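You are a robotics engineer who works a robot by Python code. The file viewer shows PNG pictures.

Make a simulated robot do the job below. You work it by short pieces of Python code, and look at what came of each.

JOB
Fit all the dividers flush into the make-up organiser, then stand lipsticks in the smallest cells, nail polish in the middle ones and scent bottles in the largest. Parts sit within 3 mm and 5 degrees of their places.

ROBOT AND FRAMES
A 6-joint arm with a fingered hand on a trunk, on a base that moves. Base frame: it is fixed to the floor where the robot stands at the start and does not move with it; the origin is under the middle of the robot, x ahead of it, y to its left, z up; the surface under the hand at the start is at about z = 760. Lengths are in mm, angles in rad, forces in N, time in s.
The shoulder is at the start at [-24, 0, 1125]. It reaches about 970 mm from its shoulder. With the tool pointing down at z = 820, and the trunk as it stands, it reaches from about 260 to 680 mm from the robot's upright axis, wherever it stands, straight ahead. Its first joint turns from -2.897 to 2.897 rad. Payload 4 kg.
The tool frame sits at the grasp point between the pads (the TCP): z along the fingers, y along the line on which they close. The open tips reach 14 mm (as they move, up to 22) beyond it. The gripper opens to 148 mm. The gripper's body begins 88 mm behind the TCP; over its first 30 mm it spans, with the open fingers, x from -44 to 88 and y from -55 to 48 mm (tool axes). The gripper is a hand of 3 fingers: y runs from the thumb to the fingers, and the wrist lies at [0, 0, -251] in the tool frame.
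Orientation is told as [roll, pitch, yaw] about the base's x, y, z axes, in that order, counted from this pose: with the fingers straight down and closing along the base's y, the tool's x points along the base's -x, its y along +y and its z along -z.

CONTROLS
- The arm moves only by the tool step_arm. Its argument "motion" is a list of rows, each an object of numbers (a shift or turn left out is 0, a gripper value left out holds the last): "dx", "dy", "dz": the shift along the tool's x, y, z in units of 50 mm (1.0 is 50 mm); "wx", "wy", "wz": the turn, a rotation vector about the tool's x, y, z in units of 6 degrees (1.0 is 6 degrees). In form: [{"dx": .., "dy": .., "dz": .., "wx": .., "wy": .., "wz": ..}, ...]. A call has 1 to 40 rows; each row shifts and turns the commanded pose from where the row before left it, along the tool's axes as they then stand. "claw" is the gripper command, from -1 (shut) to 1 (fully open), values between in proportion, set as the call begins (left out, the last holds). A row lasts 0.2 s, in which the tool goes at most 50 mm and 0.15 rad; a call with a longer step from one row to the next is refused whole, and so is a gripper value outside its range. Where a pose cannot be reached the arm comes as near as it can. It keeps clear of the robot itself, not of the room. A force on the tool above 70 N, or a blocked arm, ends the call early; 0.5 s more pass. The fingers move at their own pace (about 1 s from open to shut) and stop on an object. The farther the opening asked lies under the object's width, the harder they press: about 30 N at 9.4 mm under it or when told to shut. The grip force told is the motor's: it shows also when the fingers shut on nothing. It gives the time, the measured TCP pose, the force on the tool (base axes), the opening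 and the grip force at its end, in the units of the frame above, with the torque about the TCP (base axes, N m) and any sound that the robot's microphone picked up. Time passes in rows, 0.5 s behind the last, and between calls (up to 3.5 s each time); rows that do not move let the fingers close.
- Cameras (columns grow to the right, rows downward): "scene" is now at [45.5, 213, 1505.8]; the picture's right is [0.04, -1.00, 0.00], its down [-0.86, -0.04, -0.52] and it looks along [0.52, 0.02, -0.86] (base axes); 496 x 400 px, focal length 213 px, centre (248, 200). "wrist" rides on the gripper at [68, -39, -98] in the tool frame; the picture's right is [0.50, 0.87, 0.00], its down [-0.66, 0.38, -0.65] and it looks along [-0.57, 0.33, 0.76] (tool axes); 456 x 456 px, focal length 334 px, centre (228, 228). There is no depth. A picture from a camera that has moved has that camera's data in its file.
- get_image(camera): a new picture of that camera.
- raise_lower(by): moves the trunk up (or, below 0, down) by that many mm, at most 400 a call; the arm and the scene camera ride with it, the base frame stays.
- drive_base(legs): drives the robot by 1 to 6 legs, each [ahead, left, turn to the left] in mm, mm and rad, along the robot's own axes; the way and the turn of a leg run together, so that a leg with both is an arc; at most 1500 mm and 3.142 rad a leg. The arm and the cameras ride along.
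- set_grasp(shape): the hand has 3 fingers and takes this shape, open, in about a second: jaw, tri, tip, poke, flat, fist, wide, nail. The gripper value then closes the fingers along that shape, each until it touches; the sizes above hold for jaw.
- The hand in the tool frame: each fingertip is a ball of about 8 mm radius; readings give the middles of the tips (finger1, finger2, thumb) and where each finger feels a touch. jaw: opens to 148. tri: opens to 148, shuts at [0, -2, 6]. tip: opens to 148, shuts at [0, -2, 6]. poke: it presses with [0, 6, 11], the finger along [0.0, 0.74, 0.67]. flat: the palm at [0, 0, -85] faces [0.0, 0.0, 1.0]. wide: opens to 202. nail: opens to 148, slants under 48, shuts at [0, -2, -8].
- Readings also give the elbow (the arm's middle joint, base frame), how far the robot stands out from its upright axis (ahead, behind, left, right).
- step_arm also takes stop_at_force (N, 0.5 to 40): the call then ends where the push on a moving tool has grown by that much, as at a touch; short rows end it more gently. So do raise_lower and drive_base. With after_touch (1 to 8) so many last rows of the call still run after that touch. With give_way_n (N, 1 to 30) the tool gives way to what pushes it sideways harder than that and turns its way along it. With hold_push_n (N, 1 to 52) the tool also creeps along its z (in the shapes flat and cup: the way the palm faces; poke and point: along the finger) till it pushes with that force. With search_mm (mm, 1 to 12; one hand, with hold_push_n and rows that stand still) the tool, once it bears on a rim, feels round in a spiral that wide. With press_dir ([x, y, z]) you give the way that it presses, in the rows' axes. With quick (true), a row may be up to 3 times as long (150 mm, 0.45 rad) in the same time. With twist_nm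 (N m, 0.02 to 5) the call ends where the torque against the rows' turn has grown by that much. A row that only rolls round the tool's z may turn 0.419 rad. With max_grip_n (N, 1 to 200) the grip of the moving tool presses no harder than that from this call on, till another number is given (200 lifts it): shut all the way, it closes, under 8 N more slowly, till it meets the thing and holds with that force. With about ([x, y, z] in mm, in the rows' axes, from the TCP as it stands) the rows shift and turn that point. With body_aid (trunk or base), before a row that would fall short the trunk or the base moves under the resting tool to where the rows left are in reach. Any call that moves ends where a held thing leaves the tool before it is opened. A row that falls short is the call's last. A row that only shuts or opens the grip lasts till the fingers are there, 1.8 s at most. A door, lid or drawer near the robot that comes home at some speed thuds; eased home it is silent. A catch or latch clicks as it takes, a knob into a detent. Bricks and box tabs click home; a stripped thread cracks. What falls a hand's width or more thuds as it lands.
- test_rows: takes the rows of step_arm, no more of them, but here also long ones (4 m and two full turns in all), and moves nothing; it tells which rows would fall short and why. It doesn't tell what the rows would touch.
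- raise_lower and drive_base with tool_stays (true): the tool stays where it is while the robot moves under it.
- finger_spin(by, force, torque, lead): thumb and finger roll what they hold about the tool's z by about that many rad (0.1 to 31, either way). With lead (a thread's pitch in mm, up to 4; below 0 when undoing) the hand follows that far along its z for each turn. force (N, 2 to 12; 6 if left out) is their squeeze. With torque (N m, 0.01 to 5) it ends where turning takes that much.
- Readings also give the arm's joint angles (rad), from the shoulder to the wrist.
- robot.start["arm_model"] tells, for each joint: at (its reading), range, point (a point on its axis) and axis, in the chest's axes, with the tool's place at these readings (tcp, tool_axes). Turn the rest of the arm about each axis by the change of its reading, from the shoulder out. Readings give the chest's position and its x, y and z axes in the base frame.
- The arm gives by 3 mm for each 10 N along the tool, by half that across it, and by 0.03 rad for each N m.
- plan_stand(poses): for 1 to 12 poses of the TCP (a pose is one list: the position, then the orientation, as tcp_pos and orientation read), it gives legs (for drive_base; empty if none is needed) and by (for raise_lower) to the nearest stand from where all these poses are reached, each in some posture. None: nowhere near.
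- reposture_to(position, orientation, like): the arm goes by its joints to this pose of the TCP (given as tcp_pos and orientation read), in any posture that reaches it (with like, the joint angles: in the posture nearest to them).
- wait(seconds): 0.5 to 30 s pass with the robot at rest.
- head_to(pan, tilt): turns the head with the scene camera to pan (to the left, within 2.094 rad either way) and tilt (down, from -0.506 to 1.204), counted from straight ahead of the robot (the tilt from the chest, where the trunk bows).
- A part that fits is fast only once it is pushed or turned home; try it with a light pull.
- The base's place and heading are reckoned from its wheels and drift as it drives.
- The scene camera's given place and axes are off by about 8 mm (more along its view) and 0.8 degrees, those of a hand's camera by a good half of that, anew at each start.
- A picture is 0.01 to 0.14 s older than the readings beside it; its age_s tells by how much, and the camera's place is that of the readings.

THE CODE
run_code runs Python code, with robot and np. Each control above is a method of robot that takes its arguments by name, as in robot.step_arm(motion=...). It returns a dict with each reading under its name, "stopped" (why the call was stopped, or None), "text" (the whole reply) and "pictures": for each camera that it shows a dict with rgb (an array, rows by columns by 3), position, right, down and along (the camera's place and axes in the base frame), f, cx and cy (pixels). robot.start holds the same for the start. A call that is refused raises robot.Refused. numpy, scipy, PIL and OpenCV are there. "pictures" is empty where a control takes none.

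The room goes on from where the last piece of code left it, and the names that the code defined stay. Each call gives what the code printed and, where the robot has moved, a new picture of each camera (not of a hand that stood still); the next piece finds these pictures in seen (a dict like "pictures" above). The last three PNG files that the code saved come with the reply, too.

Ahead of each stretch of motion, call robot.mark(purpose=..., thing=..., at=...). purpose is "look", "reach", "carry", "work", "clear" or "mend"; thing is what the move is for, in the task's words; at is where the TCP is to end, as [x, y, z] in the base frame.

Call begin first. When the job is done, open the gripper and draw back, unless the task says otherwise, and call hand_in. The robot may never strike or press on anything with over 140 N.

Request:
begin()

```text
The code runs in /workdir/runs/start0.
t: 0.0
tcp_pos: [420.6, 87.8, 1086.2]
orientation: [-0.001, 0.0, 0.0]
contact_force: [0.6, -0.2, -0.4]
moment: [-0.04, 0.01, -0.03]
width: 147.8
gripper_force: 0.2
shape: jaw
fingertips: [[70.7, 41.5, 5.2], [-72.1, 41.4, 6.0], [-0.4, -82.6, 5.6]]
joint angles: [-0.209, 0.136, 0.0, 1.826, -0.031, 1.051, -1.347]
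elbow: [110.1, 16.4, 1477.0]
trunk travel left (down, up): [-275.0, 42.0]
robot x, y, heading: [0.9, -1.9, -0.0]
stands out: [503.0, 278.0, 332.0, 260.0]
chest position: [-53.5, 1.1, 1130.2]
chest axes: [[0.9912, 0.0, -0.1322], [0.0, 1.0, 0.0], [0.1322, 0.0, 0.9912]]
head pan, tilt: [0.042, 1.028]
at 0 s; pictures: scene, wrist
```

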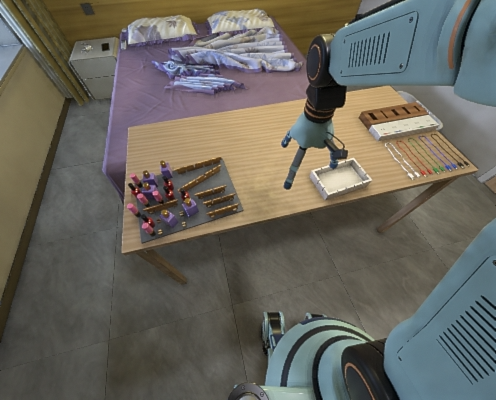

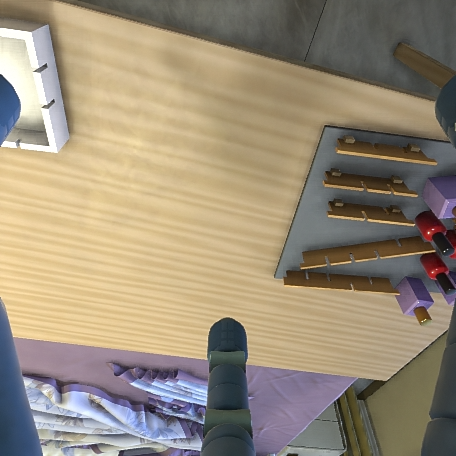

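```python
from PIL import Image
import cv2, json
print(robot.start.keys())
for k,v in robot.start['pictures'].items():
    print(k, {a:b for a,b in v.items() if a!='rgb'})
print(robot.start['arm_model'])
def crop(p, box, s, name):
    im=Image.fromarray(p['rgb'] if isinstance(p,dict) else p).crop(box)
    im=im.resize((im.width*s, im.height*s), Image.LANCZOS); im.save(name)
P=robot.start['pictures']
crop(P['scene'],(115,145,255,255),8,'a.png')
crop(P['scene'],(295,90,485,215),6,'b.png')
crop(P['wrist'],(260,110,456,340),5,'c.png')
```

```text
dict_keys(['stopped', 'text', 't', 'tcp_pos', 'orientation', 'contact_force', 'moment', 'width', 'gripper_force', 'shape', 'fingertips', 'joint angles', 'elbow', 'trunk travel left (down, up)', 'robot x, y, heading', 'stands out', 'chest position', 'chest axes', 'head pan, tilt', 'pictures', 'arm_model'])
scene {'position': array([  45.5,  213. , 1505.8]), 'right': array([ 0.0411, -0.9992,  0.    ]), 'down': array([-0.856 , -0.0352, -0.5158]), 'along': array([ 0.5154,  0.0212, -0.8567]), 'f': 213.1, 'cx': 248.0, 'cy': 200.0, 'age_s': 0.032}
wrist {'position': array([ 351.6,   47.7, 1184.6]), 'right': array([-0.5015,  0.8651, -0.0009]), 'down': array([0.6542, 0.3798, 0.654 ]), 'along': array([ 0.5662,  0.3275, -0.7565]), 'f': 334.3, 'cx': 228.0, 'cy': 228.0, 'age_s': 0.048}
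{'at': [-0.20979, 0.13544, 0.0, 1.82631, -0.03194, 1.04982, -1.34687], 'range': [[-2.86234, 2.86234], [-1.46608, 2.05949], [0.0, 0.0], [0.03491, 2.56563], [-2.86234, 2.86234], [-2.00713, 2.00713], [-3.00197, 3.00197]], 'point': [[30.0, 0.0, -167.5], [30.0, 0.0, 0.0], [44.8, 3.2, 111.3], [116.3, 18.4, 365.8], [230.5, 42.7, 358.8], [443.0, 88.0, 269.2], [452.3, 87.9, 199.9]], 'axis': [[0.0, 0.0, -1.0], [-0.2083, 0.9781, 0.0], [0.0, 0.0, 0.0], [-0.2083, 0.9781, 0.0], [0.9042, 0.1926, -0.3812], [-0.2201, 0.975, -0.0295], [0.1326, -0.0001, -0.9912]], 'slides': [False, False, False, False, False, False, False], 'tcp': [476.2, 87.9, 20.8], 'tool_axes': [[-0.9912, 0.0, -0.1326], [0.0, 1.0, 0.0], [0.1326, -0.0001, -0.9912]]}
at 0 s; pictures: a.png, b.png, c.png
```

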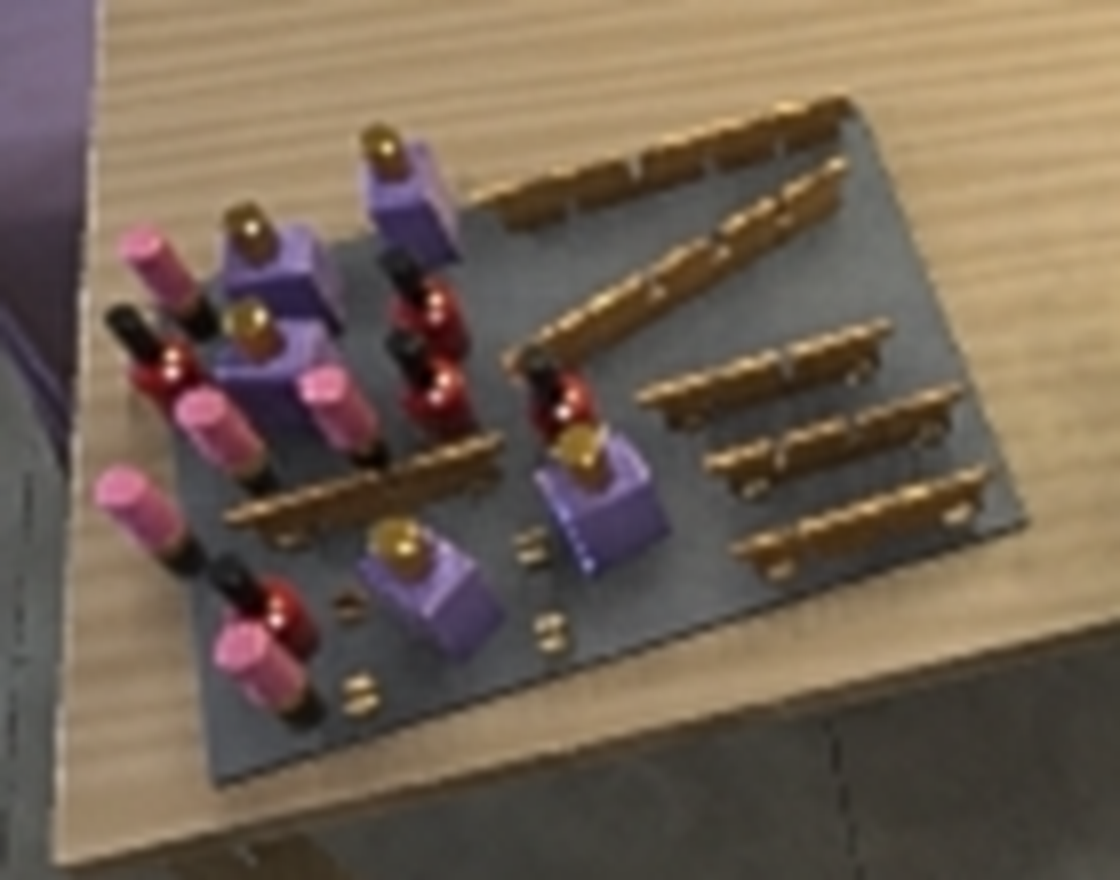

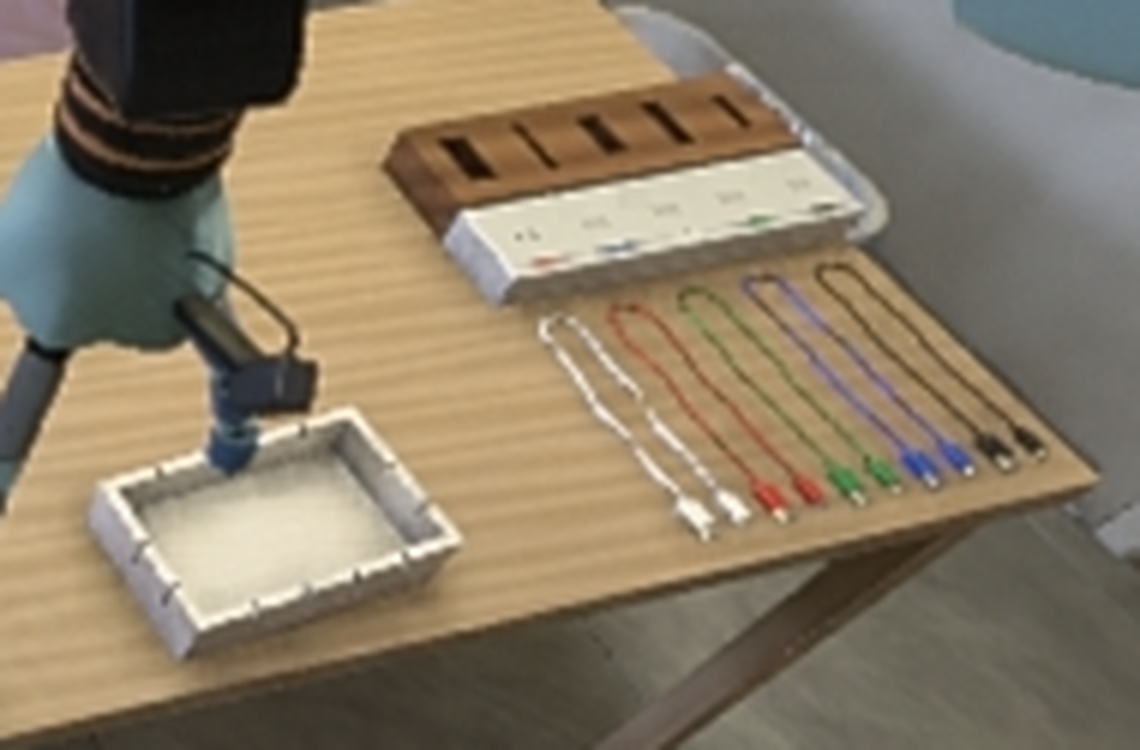

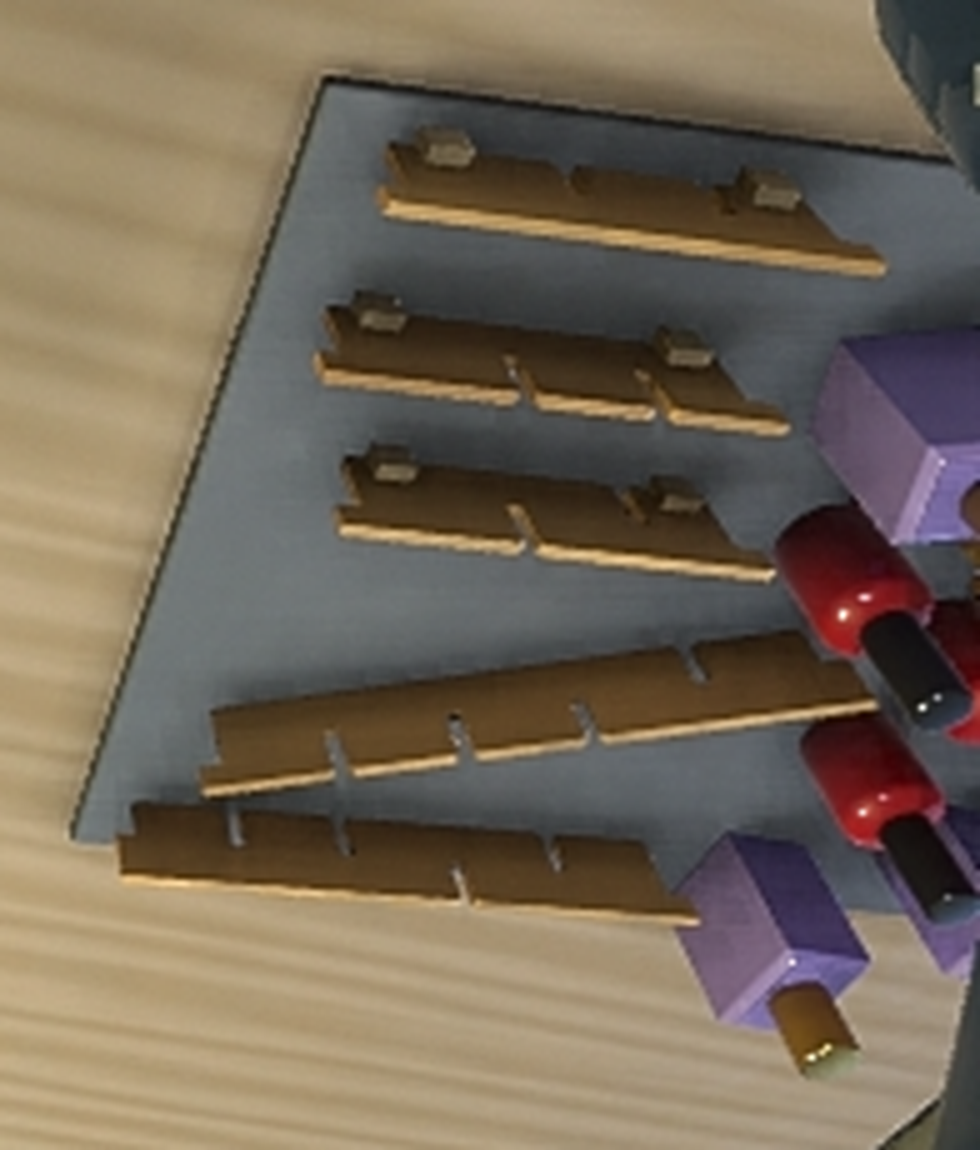

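```python
from scipy.spatial.transform import Rotation as Rot
np.set_printoptions(precision=2, suppress=True, linewidth=150)
def ray(p,u,v):
    d=p['along']+p['right']*(u-p['cx'])/p['f']+p['down']*(v-p['cy'])/p['f']
    return d/np.linalg.norm(d)
def hit(p,u,v,z):
    d=ray(p,u,v); return p['position']+d*(z-p['position'][2])/d[2]
def proj(p,X):
    d=np.asarray(X,float)-p['position']
    a=d@p['along']
    return np.stack([p['cx']+p['f']*(d@p['right'])/a, p['cy']+p['f']*(d@p['down'])/a],-1)
def topview(p,x0,x1,y0,y1,z,s=2,name=None,grid=50):
    xs=np.arange(x1,x0,-1/s); ys=np.arange(y1,y0,-1/s)
    X,Y=np.meshgrid(xs,ys,indexing='ij')
    uv=proj(p,np.stack([X,Y,np.full_like(X,z)],-1)).astype(np.float32)
    im=cv2.remap(p['rgb'],uv[...,0]-0.5,uv[...,1]-0.5,cv2.INTER_CUBIC)
    im=np.ascontiguousarray(im)
    if grid:
        for x in range(int(np.ceil(x0/grid)*grid),int(x1),grid):
            r=int((x1-x)*s); cv2.line(im,(0,r),(12,r),(255,255,0),1); cv2.putText(im,str(x),(14,r+4),0,0.4,(255,255,0),1)
            for y in range(int(np.ceil(y0/grid)*grid),int(y1),grid):
                c=int((y1-y)*s); cv2.drawMarker(im,(c,r),(0,255,255),cv2.MARKER_CROSS,5,1)
        for y in range(int(np.ceil(y0/grid)*grid),int(y1),grid):
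            c=int((y1-y)*s); cv2.putText(im,str(y),(c-10,14),0,0.4,(255,255,0),1)
    if name: Image.fromarray(im).save(name)
    return im
# average frames
def avg(cam,n=6):
    ps=[robot.get_image(camera=cam)['pictures'][cam] for i in range(n)]
    p=dict(ps[0]); p['rgb']=np.mean([q['rgb'] for q in ps],0).round().astype(np.uint8)
    return p,ps
S0,ps=avg('scene',3)
print(np.abs(ps[0]['rgb'].astype(int)-ps[1]['rgb']).mean())
W0,ps=avg('wrist',3)
print(np.abs(ps[0]['rgb'].astype(int)-ps[1]['rgb']).mean())
topview(S0,250,850,-400,750,760,1.2,'a.png')
topview(W0,250,850,-400,750,760,1.2,'b.png')
r=robot.get_image(camera='scene'); print(r['text'])
```

```text
0.7997933467741936
4.182979378270237
taken
at 0 s; pictures: a.png, b.png
```

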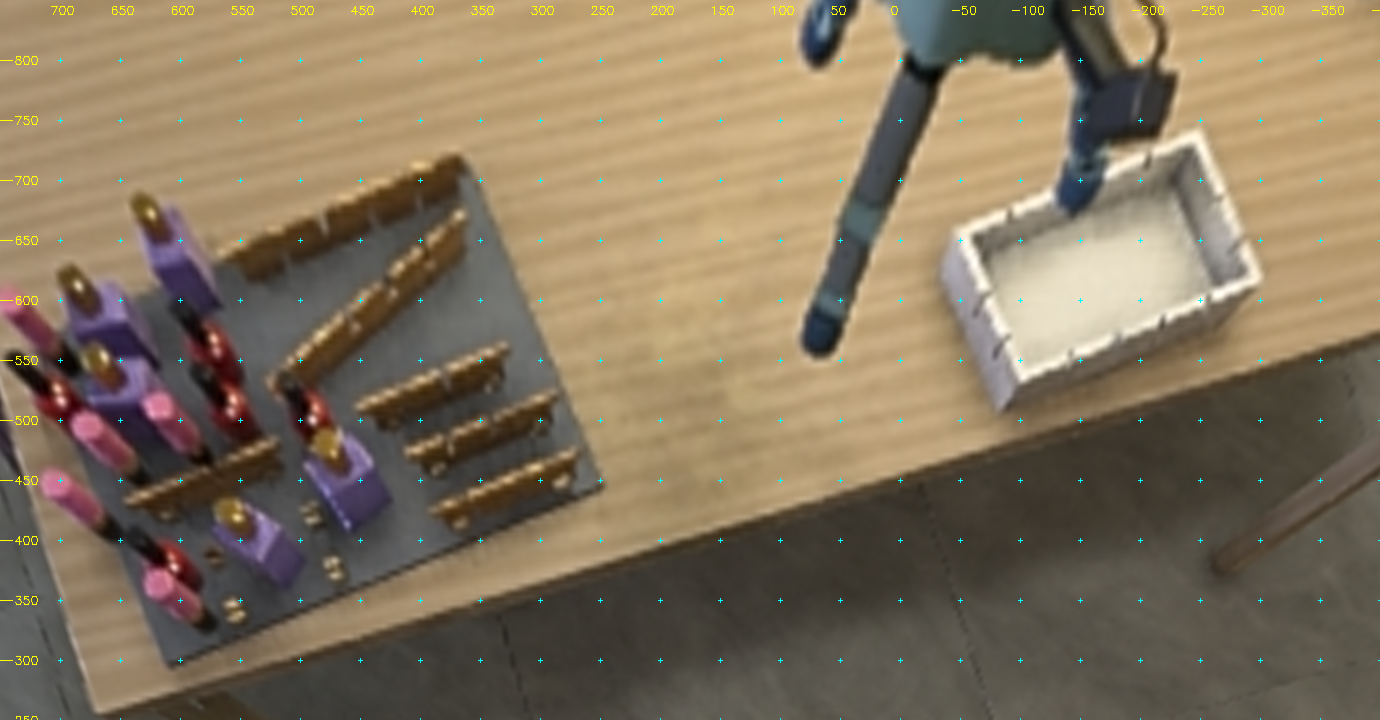

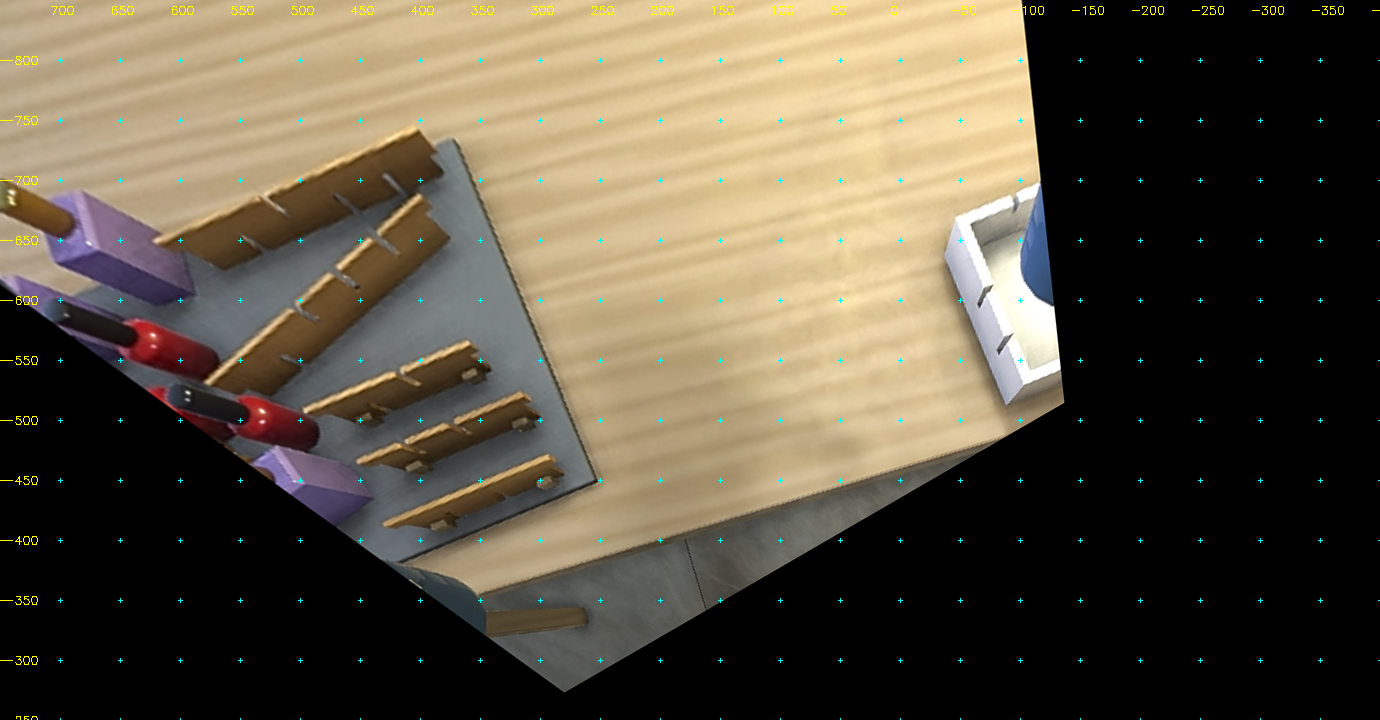

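```python
d=np.deg2rad
poses=[[545,690,825,0,0,d(-60)],[605,585,830,0,0,d(-60)],[665,465,790,0,0,d(-67)],[665,465,900,0,0,d(-67)],[545,690,930,0,0,d(-60)],
[330,580,825,0,0,d(-60)],[440,330,790,0,0,d(-67)],[675,-215,830,0,0,d(-67)],[675,-215,930,0,0,d(-67)],[535,-110,830,0,0,d(-67)],[640,-210,800,0,0,d(23)]]
r=robot.plan_stand(poses=poses); print(r)
W0,ps=avg('wrist',16); S0,ps=avg('scene',6)
crop(W0,(270,125,456,305),6,'a.png')
crop(W0,(0,15,90,165),7,'b.png')
crop(S0,(300,150,380,205),14,'c.png')
```

```text
{'stopped': None, 'text': 'legs: [[225.0, 150.0, 0.0]]\nby: 0.0', 'legs': [[225.0, 150.0, 0.0]], 'by': 0.0, 'pictures': {}}
at 0 s; pictures: scene, wrist, a.png, b.png, c.png
```

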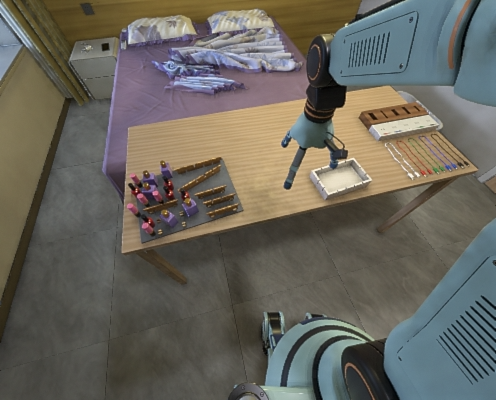

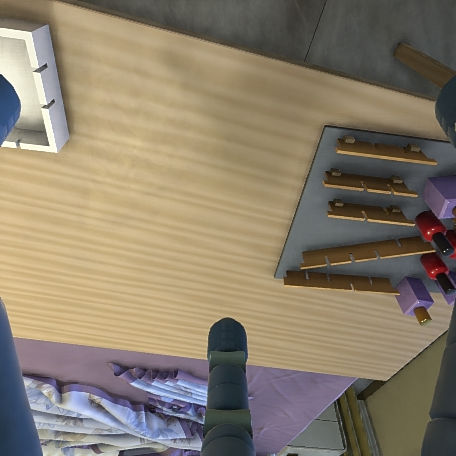

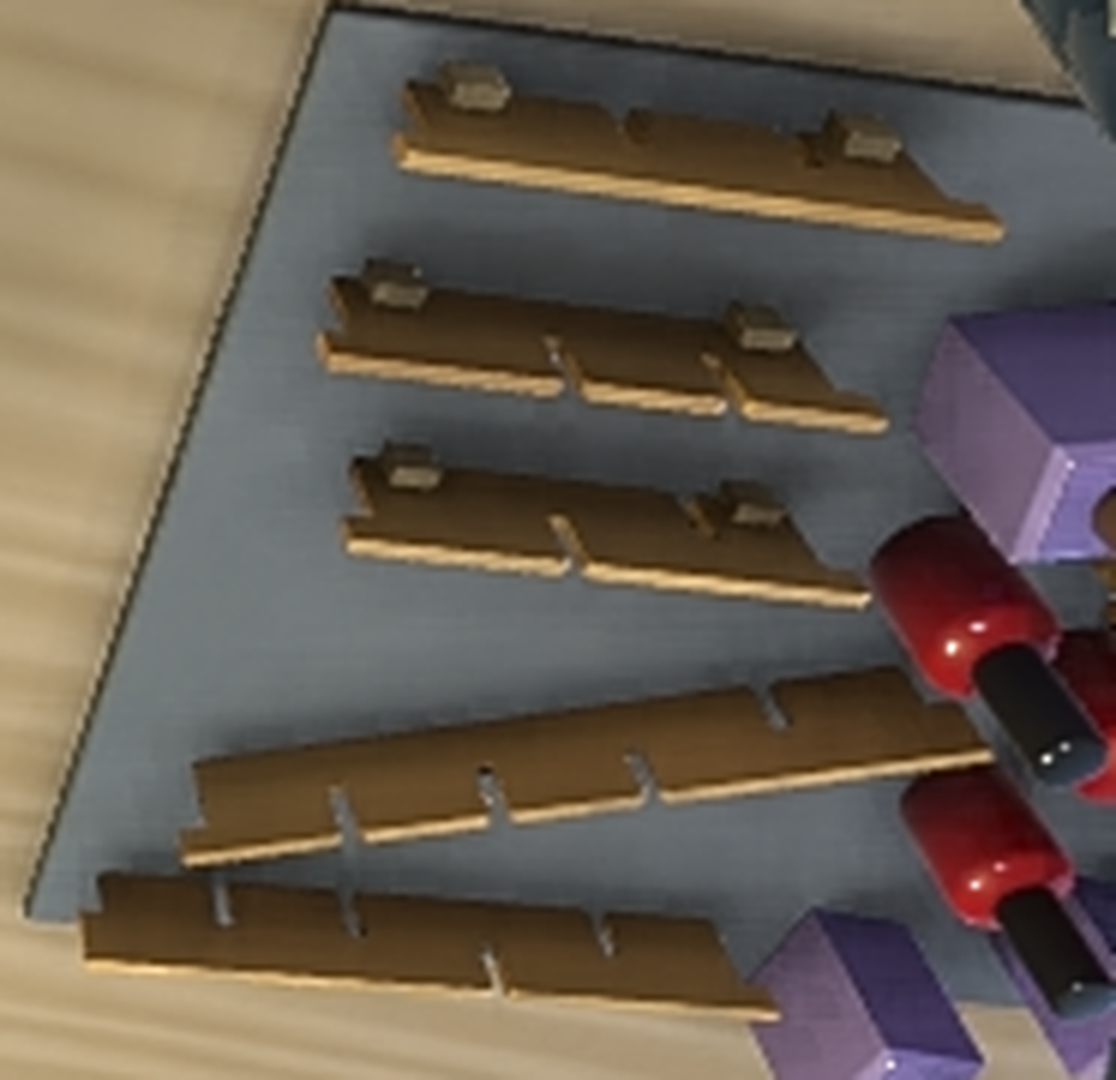

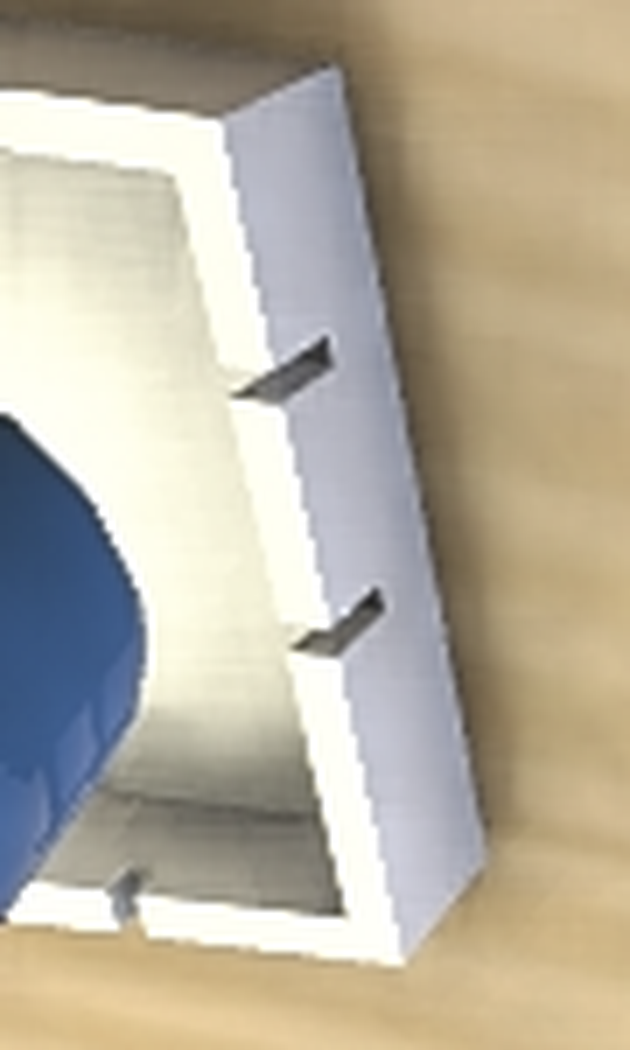

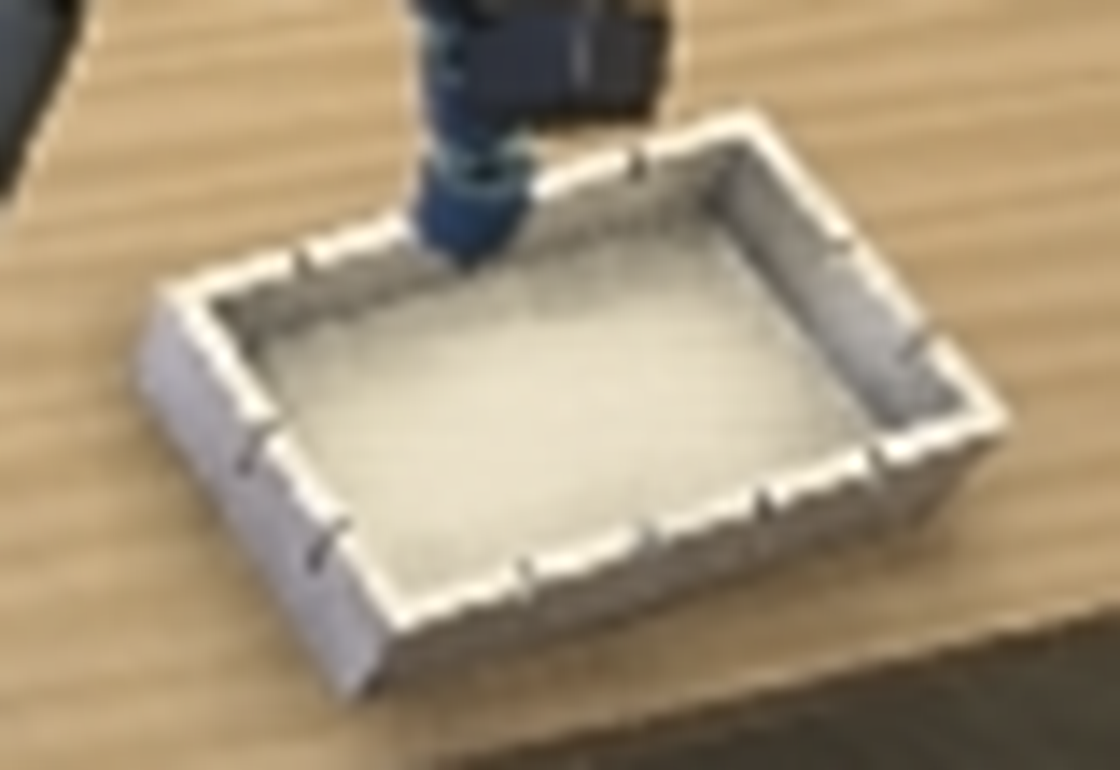

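```python
S0['tag']='S0'; W0['tag']='W0'; st0=robot.start
robot.mark(purpose='reach',thing='first divider (stand within reach of mat and organiser)',at=[585,260,1086])
r=robot.drive_base(legs=[[165,172,0]])
print(r['text'])
W1,_=avg('wrist',16); S1,_=avg('scene',6)
topview(S1,250,850,-400,750,760,1.2,'a.png')
crop(W1,(0,0,456,456),2,'b.png')
```

```text
t: 2.2
tcp_pos: [575.1, 261.9, 1086.6]
orientation: [0.0, -0.001, 0.006]
contact_force: [0.2, -0.6, -0.2]
moment: [0.0, -0.05, 0.02]
width: 147.8
gripper_force: 0.1
shape: jaw
fingertips: [[70.7, 41.5, 5.2], [-72.1, 41.4, 6.0], [-0.4, -82.6, 5.6]]
joint angles: [-0.209, 0.136, 0.0, 1.826, -0.031, 1.051, -1.347]
elbow: [266.4, 192.8, 1475.5]
trunk travel left (down, up): [-275.0, 42.0]
robot x, y, heading: [156.7, 176.2, 0.006]
stands out: [503.0, 278.0, 331.0, 260.0]
chest position: [100.6, 172.7, 1128.8]
chest axes: [[0.9913, 0.006, -0.1318], [-0.006, 1.0, 0.0006], [0.1318, 0.0002, 0.9913]]
head pan, tilt: [0.04, 1.028]
at 2 s; pictures: scene, wrist, a.png, b.png
```

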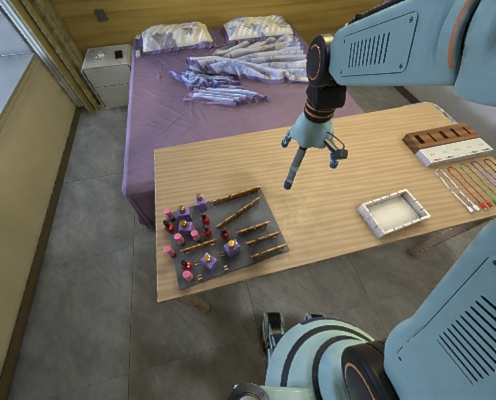

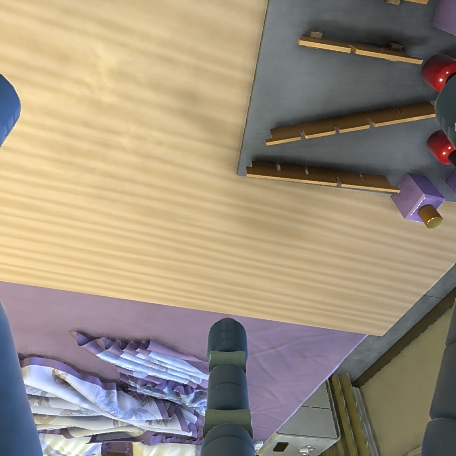

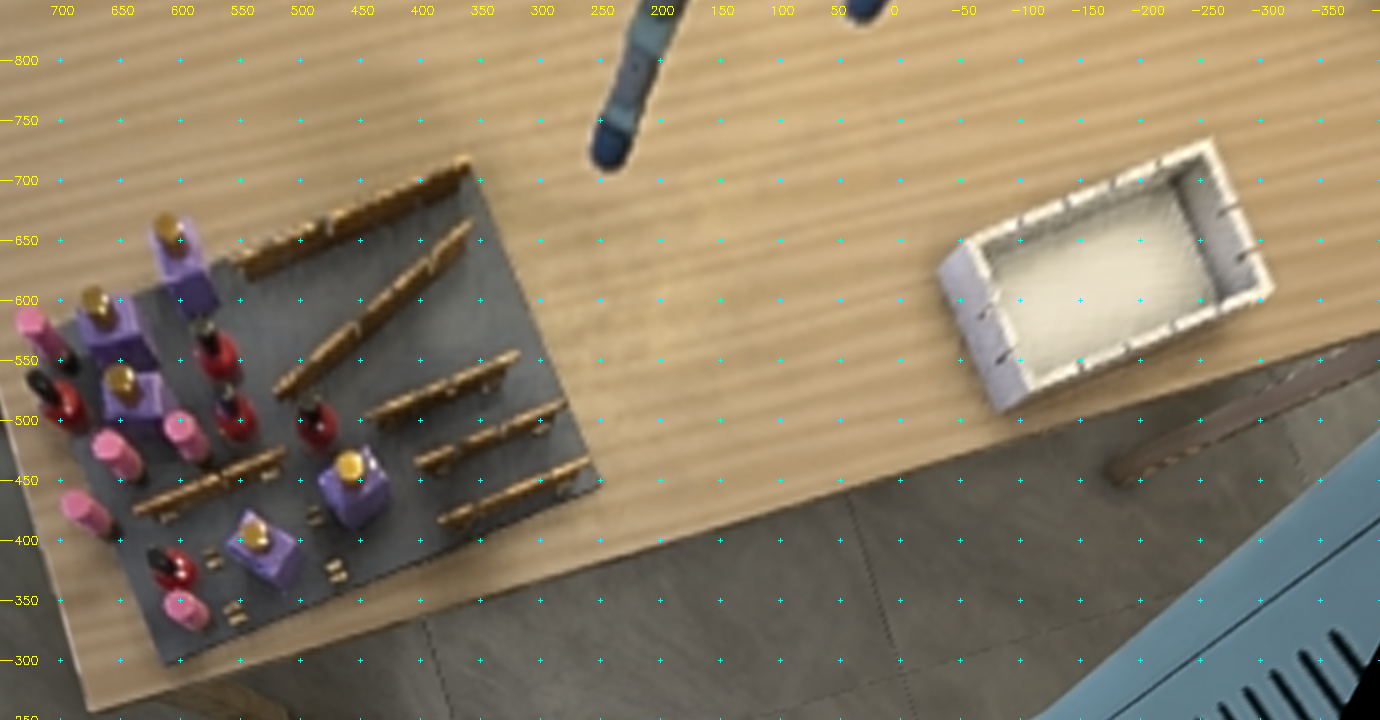

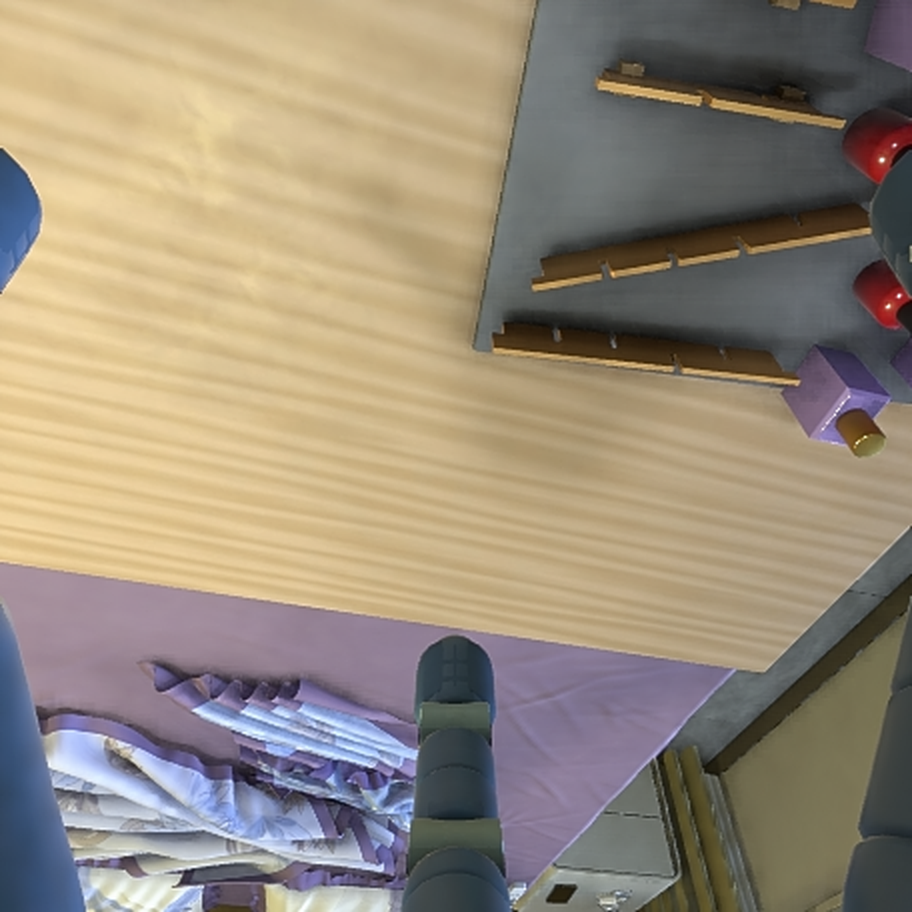

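```python
R0=np.diag([-1.,1,-1])
def ori2R(o): return Rot.from_euler('xyz',o).as_matrix()@R0
def R2ori(R): return Rot.from_matrix(R@R0).as_euler('xyz')
def Ryaw(deg,roll=0,pitch=0): return ori2R(np.deg2rad([roll,pitch,deg]))
class St: pass
G=St(); G.r=r; G.p=np.array(r['tcp_pos'],float); G.R=ori2R(r['orientation']); G.log=[]; G.views={}
def brief(r):
    print('t',r['t'],'stop',r['stopped'],'| pos',r['tcp_pos'],'ori',np.rad2deg(r['orientation']),'| F',r['contact_force'],'M',r['moment'],'| w',r['width'],'gf',r['gripper_force'])
    std=('t:','tcp_pos','orientation','contact_force','moment','width','gripper_force','shape','joint','elbow','trunk','robot x','stands','chest','head')
    for l in r['text'].split('\n'):
        if not l.startswith(std): print('   ',l)
def rows_from(poses,p=None,R=None):
    p=G.p.copy() if p is None else p; R=G.R.copy() if R is None else R
    rows=[]
    for (q,Q) in poses:
        dd=R.T@(q-p)/50; w=Rot.from_matrix(R.T@Q).as_rotvec()/np.deg2rad(6)
        rows.append(dict(dx=float(dd[0]),dy=float(dd[1]),dz=float(dd[2]),wx=float(w[0]),wy=float(w[1]),wz=float(w[2])))
        p,R=q,Q
    return rows
def path(wps,v=40,w=0.12,blend=25,nmin=2):
    # wps: list of (pos,R); smooth corners, ease in and out; v mm per row at most
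    P=[G.p]+[np.array(a,float) for a,b in wps]; Rs=[G.R]+[b if b is not None else None for a,b in wps]
    for i in range(1,len(Rs)):
        if Rs[i] is None: Rs[i]=Rs[i-1]
    pts=[P[0]]; rv=[Rs[0]]
    for i in range(1,len(P)):
        dr=Rot.from_matrix(Rs[i-1].T@Rs[i]).as_rotvec()
        L=max(np.linalg.norm(P[i]-P[i-1]),np.linalg.norm(dr)*v/w)
        n=max(int(np.ceil(L/0.5)),1)
        for k in range(1,n+1):
            pts.append(P[i-1]+(P[i]-P[i-1])*k/n); rv.append(Rs[i-1]@Rot.from_rotvec(dr*k/n).as_matrix())
    pts=np.array(pts); N=len(pts); qs=Rot.from_matrix(np.array(rv))
    n=max(int(np.ceil(N*0.5/v*1.25))+1,nmin)
    t=np.linspace(0,1,400); a=min(0.5,max(2.0/n,0.2)); sp=np.minimum(1,np.minimum(t/a,(1-t)/a)); s=np.cumsum(sp); s/=s[-1]
    out=[]
    for k in range(1,n+1):
        i=int(round(np.interp(k/n,t,s)*(N-1))); h=int(min(blend*2,i,N-1-i)) if len(wps)>1 else 0
        out.append((pts[i-h:i+h+1].mean(0), qs[i-h:i+h+1].mean().as_matrix()))
    out[-1]=(P[-1],Rs[-1])
    return out
def claw_of(wd): return float(np.clip(wd/148*2-1,-1,1))
def run(poses,width=None,show=True,**kw):
    rows=rows_from(poses)
    if width is not None: kw['claw']=claw_of(width)
    r=robot.step_arm(motion=rows,**kw); G.r=r; G.log.append({k:v for k,v in r.items() if k!='pictures'})
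    if r['stopped'] or 'hold_push_n' in kw or 'give_way_n' in kw:
        G.p=np.array(r['tcp_pos'],float); G.R=poses[-1][1] if np.linalg.norm(Rot.from_matrix(poses[-1][1].T@ori2R(r['orientation'])).as_rotvec())<0.02 else ori2R(r['orientation'])
    else: G.p,G.R=poses[-1][0].copy(),poses[-1][1].copy()
    if show: brief(r)
    return r
def go(wps,width=None,v=40,w=0.12,blend=25,**kw): return run(path(wps,v,w,blend),width,**kw)
def snap(tag,n=12):
    p,_=avg('wrist',n); p['tcp']=np.array(G.r['tcp_pos'],float); p['R']=ori2R(G.r['orientation']); p['tips']=np.array(G.r['fingertips']); p['tag']=tag; p['cmd']=(G.p.copy(),G.R.copy())
    G.views[tag]=p; return p
W1['tcp']=G.p.copy(); W1['R']=G.R.copy(); W1['tips']=np.array(r['fingertips']); G.views['W1']=W1
W0['tcp']=np.array(st0['tcp_pos']); W0['R']=ori2R(st0['orientation']); G.views['W0']=W0
robot.mark(purpose='reach',thing='first divider (short, both slots on top)',at=[480,345,790])
go([([510,320,990],Ryaw(-42))],width=40)
print(G.r['joint angles'],G.r['chest position'])
W2=snap('W2'); S2,_=avg('scene',4)
crop(W2,(0,0,456,456),2,'b.png'); crop(S2,(200,90,400,290),5,'a.png')
```

```text
t 4.5 stop None | pos [512.2, 322.1, 990.5] ori [ -0.11  -0.11 -41.88] | F [0.0, 0.1, 0.0] M [-0.04, 0.03, 0.02] | w 39.6 gf 0.1
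    fingertips: [[15.8, 10.1, 3.2], [-16.3, 9.9, 3.5], [-0.5, -26.3, 3.7]]
[-0.386, 0.18, 0.0, 2.103, -0.075, 0.737, -0.394] [101.8, 172.3, 1129.3]
at 4 s; pictures: scene, wrist, b.png, a.png
```

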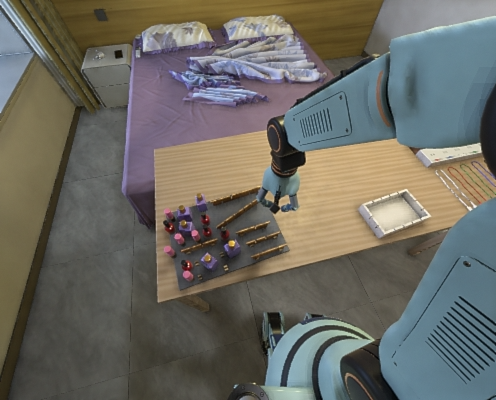

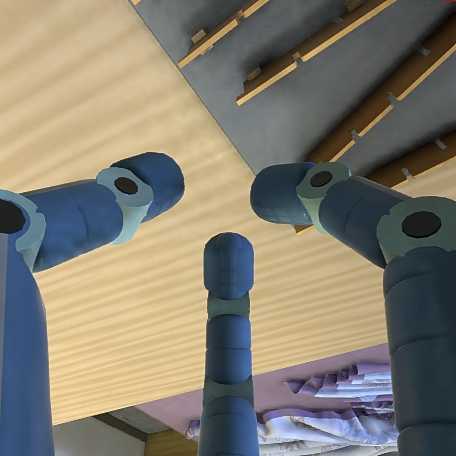

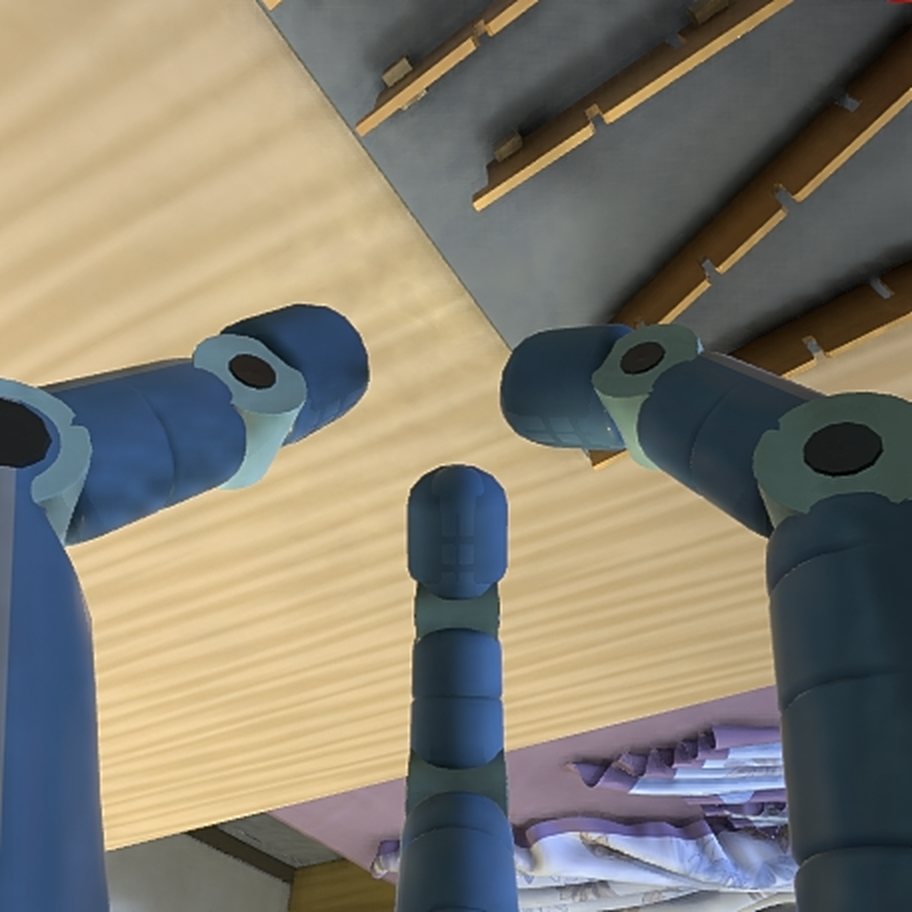

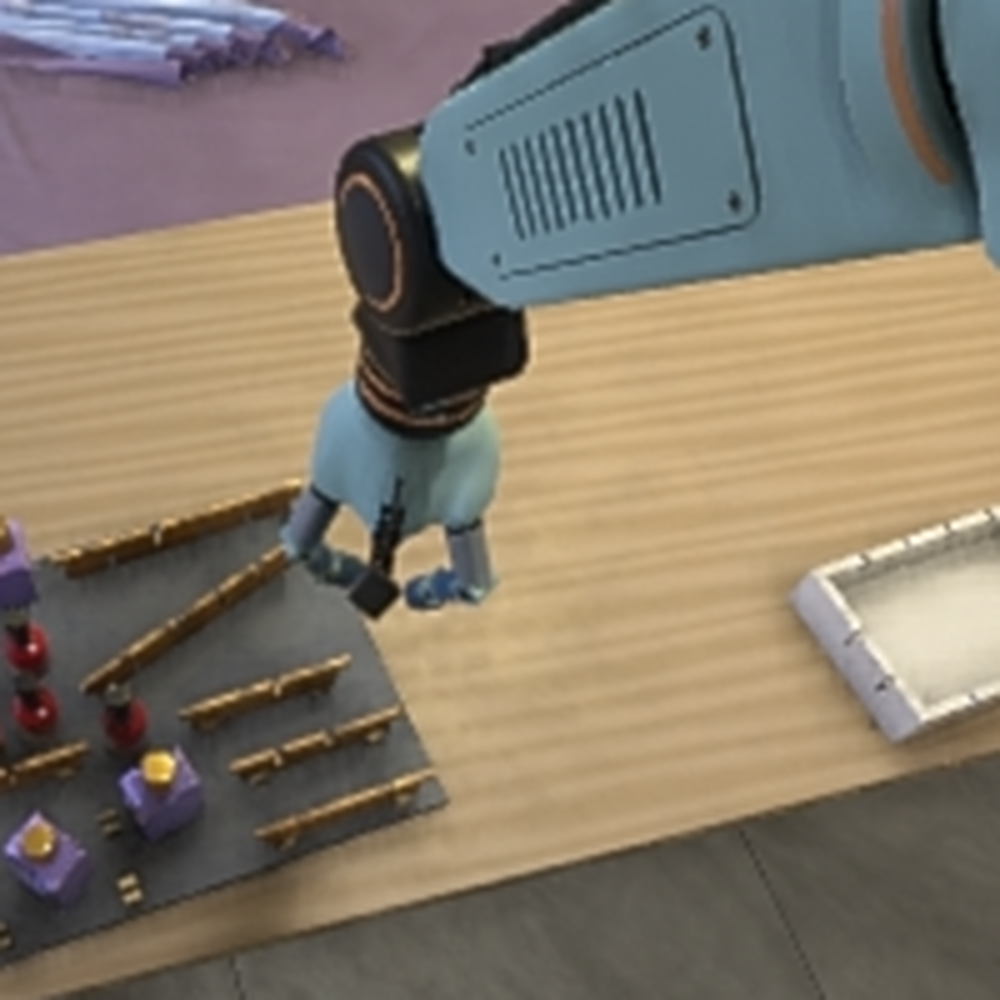

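```python
for k,p in G.views.items():
    R=p['R']; print(k, R.T@(p['position']-p['tcp']), (R.T@np.array([p['right'],p['down'],p['along']]).T).T.round(4).tolist())
def toolcam(p):
    R=p['R']; q=dict(p); q['position']=R.T@(p['position']-p['tcp'])
    for k in('right','down','along'): q[k]=R.T@p[k]
    return q
tc=toolcam(W2)
print(proj(tc,W2['tips']))
def hitplane(p,u,v,n,d0):
    d=ray(p,u,v); n=np.array(n,float); return p['position']+d*(d0-n@p['position'])/(n@d)
for off in (8,9,10):
    print('thumb',hitplane(tc,126,185.5,[1,0,0],off),hitplane(tc,3,216,[1,0,0],off+1))
    n=[0.5,-0.866,0]; e=np.array([0.866,0.5,0])
    a=hitplane(tc,321.5,178.5,n,off); b=hitplane(tc,421.5,224.5,n,off+1); print('f1',a@e,a[2],b@e,b[2])
for i in range(3):
    r=robot.get_image(camera='wrist'); print(r['pictures']['wrist']['position'], r['pictures']['wrist']['along'].round(4).tolist())
print(G.r['pictures']['wrist']['position'])
```

```text
W1 [ 67.84 -39.09 -97.87] [[0.4994, 0.8663, 0.0001], [-0.6559, 0.3783, -0.6532], [-0.566, 0.3261, 0.7572]]
W0 [ 69.   -40.2  -98.36] [[0.5015, 0.8651, 0.0], [-0.6542, 0.3791, -0.6544], [-0.5662, 0.3283, 0.7562]]
W2 [ 67.9  -39.9  -97.36] [[0.4962, 0.8681, -0.0014], [-0.6576, 0.3749, -0.6534], [-0.5667, 0.3253, 0.757]]
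[[275.73 193.16]
 [231.11 247.39]
 [165.76 183.43]]
thumb [  8.   -38.69 -18.02] [  9.   -58.19 -44.89]
f1 35.87458768402189 -12.606219768931169 51.16340189092209 -43.93065898187147
thumb [  9.   -38.71 -19.34] [ 10.   -57.88 -45.78]
f1 35.92376399798892 -14.007074096095963 50.956445171052806 -44.82858675435701
thumb [ 10.   -38.73 -20.66] [ 11.   -57.57 -46.67]
f1 35.97294031195595 -15.40792842326077 50.749488451183524 -45.72651452684258
[ 435.   338.  1087.8] [0.6392, -0.1383, -0.7565]
[ 435.   338.  1087.8] [0.6392, -0.1383, -0.7565]
[ 435.   338.  1087.8] [0.6392, -0.1383, -0.7565]
Traceback (most recent call last):
  File "code6", line 18, in <module>
    print(G.r['pictures']['wrist']['position'])
          ~~~~~~~~~~~~~~~^^^^^^^^^
KeyError: 'wrist'
at 4 s; pictures: none, as the robot has not moved
```

```python
def tri(obs):
    A=np.zeros((3,3)); b=np.zeros(3)
    for p,u,v in obs:
        d=ray(p,u,v); M=np.eye(3)-np.outer(d,d); A+=M; b+=M@p['position']
    X=np.linalg.solve(A,b)
    return X,[ (proj(p,X)-[u,v]).round(1).tolist() for p,u,v in obs]
w0=lambda X,Y:(W0,270+X/6,125+Y/6)
w1=lambda X,Y:(W1,X/2,Y/2)
w2=lambda X,Y:(W2,X/2,Y/2)
print('S3 r',tri([w0(348,544),w1(599,84),w2(476,206)]))
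print('S3 l',tri([w0(870,600),w1(845,124)]))
print('S3 slot',tri([w0(577,571),w1(705,101),w2(599,122)]))
print('S2 r',tri([w0(326,357),w2(360,131)]))
print('S2 slot',tri([w0(573,388),w2(484,33)]))
print('A r',tri([w0(185,864),w1(533,288),w2(594,464)]))
print('A s1',tri([w0(352,838),w1(607,275),w2(714,276)]))
print('A s2',tri([w0(498,821),w1(674,263),w2(789,207)]))
print('A bot',tri([w0(193,762),w1(541,259)]))
print('B r',tri([w0(85,962),w1(494,351)]))
print('B l',tri([w0(778,1018),w1(799,383)]))
print('B bot',tri([w0(99,873),w1(505,323)]))
print('mat',tri([w0(27,918),w1(475,350)]))
crop(W1,(230,0,456,240),5,'a.png'); crop(W2,(160,0,456,200),4,'b.png')
```

```text
S3 r (array([539.16, 323.68, 808.07]), [[0.7, -0.7], [-0.2, 0.3], [-0.2, 1.4]])
S3 l (array([489.05, 444.72, 809.79]), [[-0.0, -0.0], [-0.1, 0.0]])
S3 slot (array([517.4 , 375.87, 808.92]), [[0.3, -0.8], [0.9, 0.3], [-0.7, 2.2]])
S2 r (array([501.61, 284.8 , 806.18]), [[0.7, -0.7], [0.1, 1.7]])
S2 slot (array([479.55, 338.31, 806.95]), [[0.8, -0.7], [-0.1, 2.3]])
A r (array([644.09, 351.32, 834.98]), [[0.6, 8.2], [-1.5, 5.7], [-9.7, -17.2]])
A s1 (array([631.1 , 425.27, 764.78]), [[3.5, -7.8], [7.7, 5.1], [-10.3, 15.2]])
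A s2 (array([600.41, 456.29, 769.01]), [[5.0, -7.6], [7.9, 5.0], [-14.0, 18.5]])
A bot (array([640.28, 362.68, 775.99]), [[0.2, -0.0], [-0.3, 0.1]])
B r (array([696.93, 361.05, 809.55]), [[0.3, -0.1], [-0.4, 0.1]])
B l (array([612.6 , 550.81, 812.41]), [[-0.2, -0.0], [0.2, -0.0]])
B bot (array([691.03, 367.49, 776.69]), [[0.5, -0.1], [-0.6, 0.2]])
mat (array([720.49, 361.66, 775.12]), [[0.3, -0.1], [-0.4, 0.1]])
at 4 s; pictures: a.png, b.png
```

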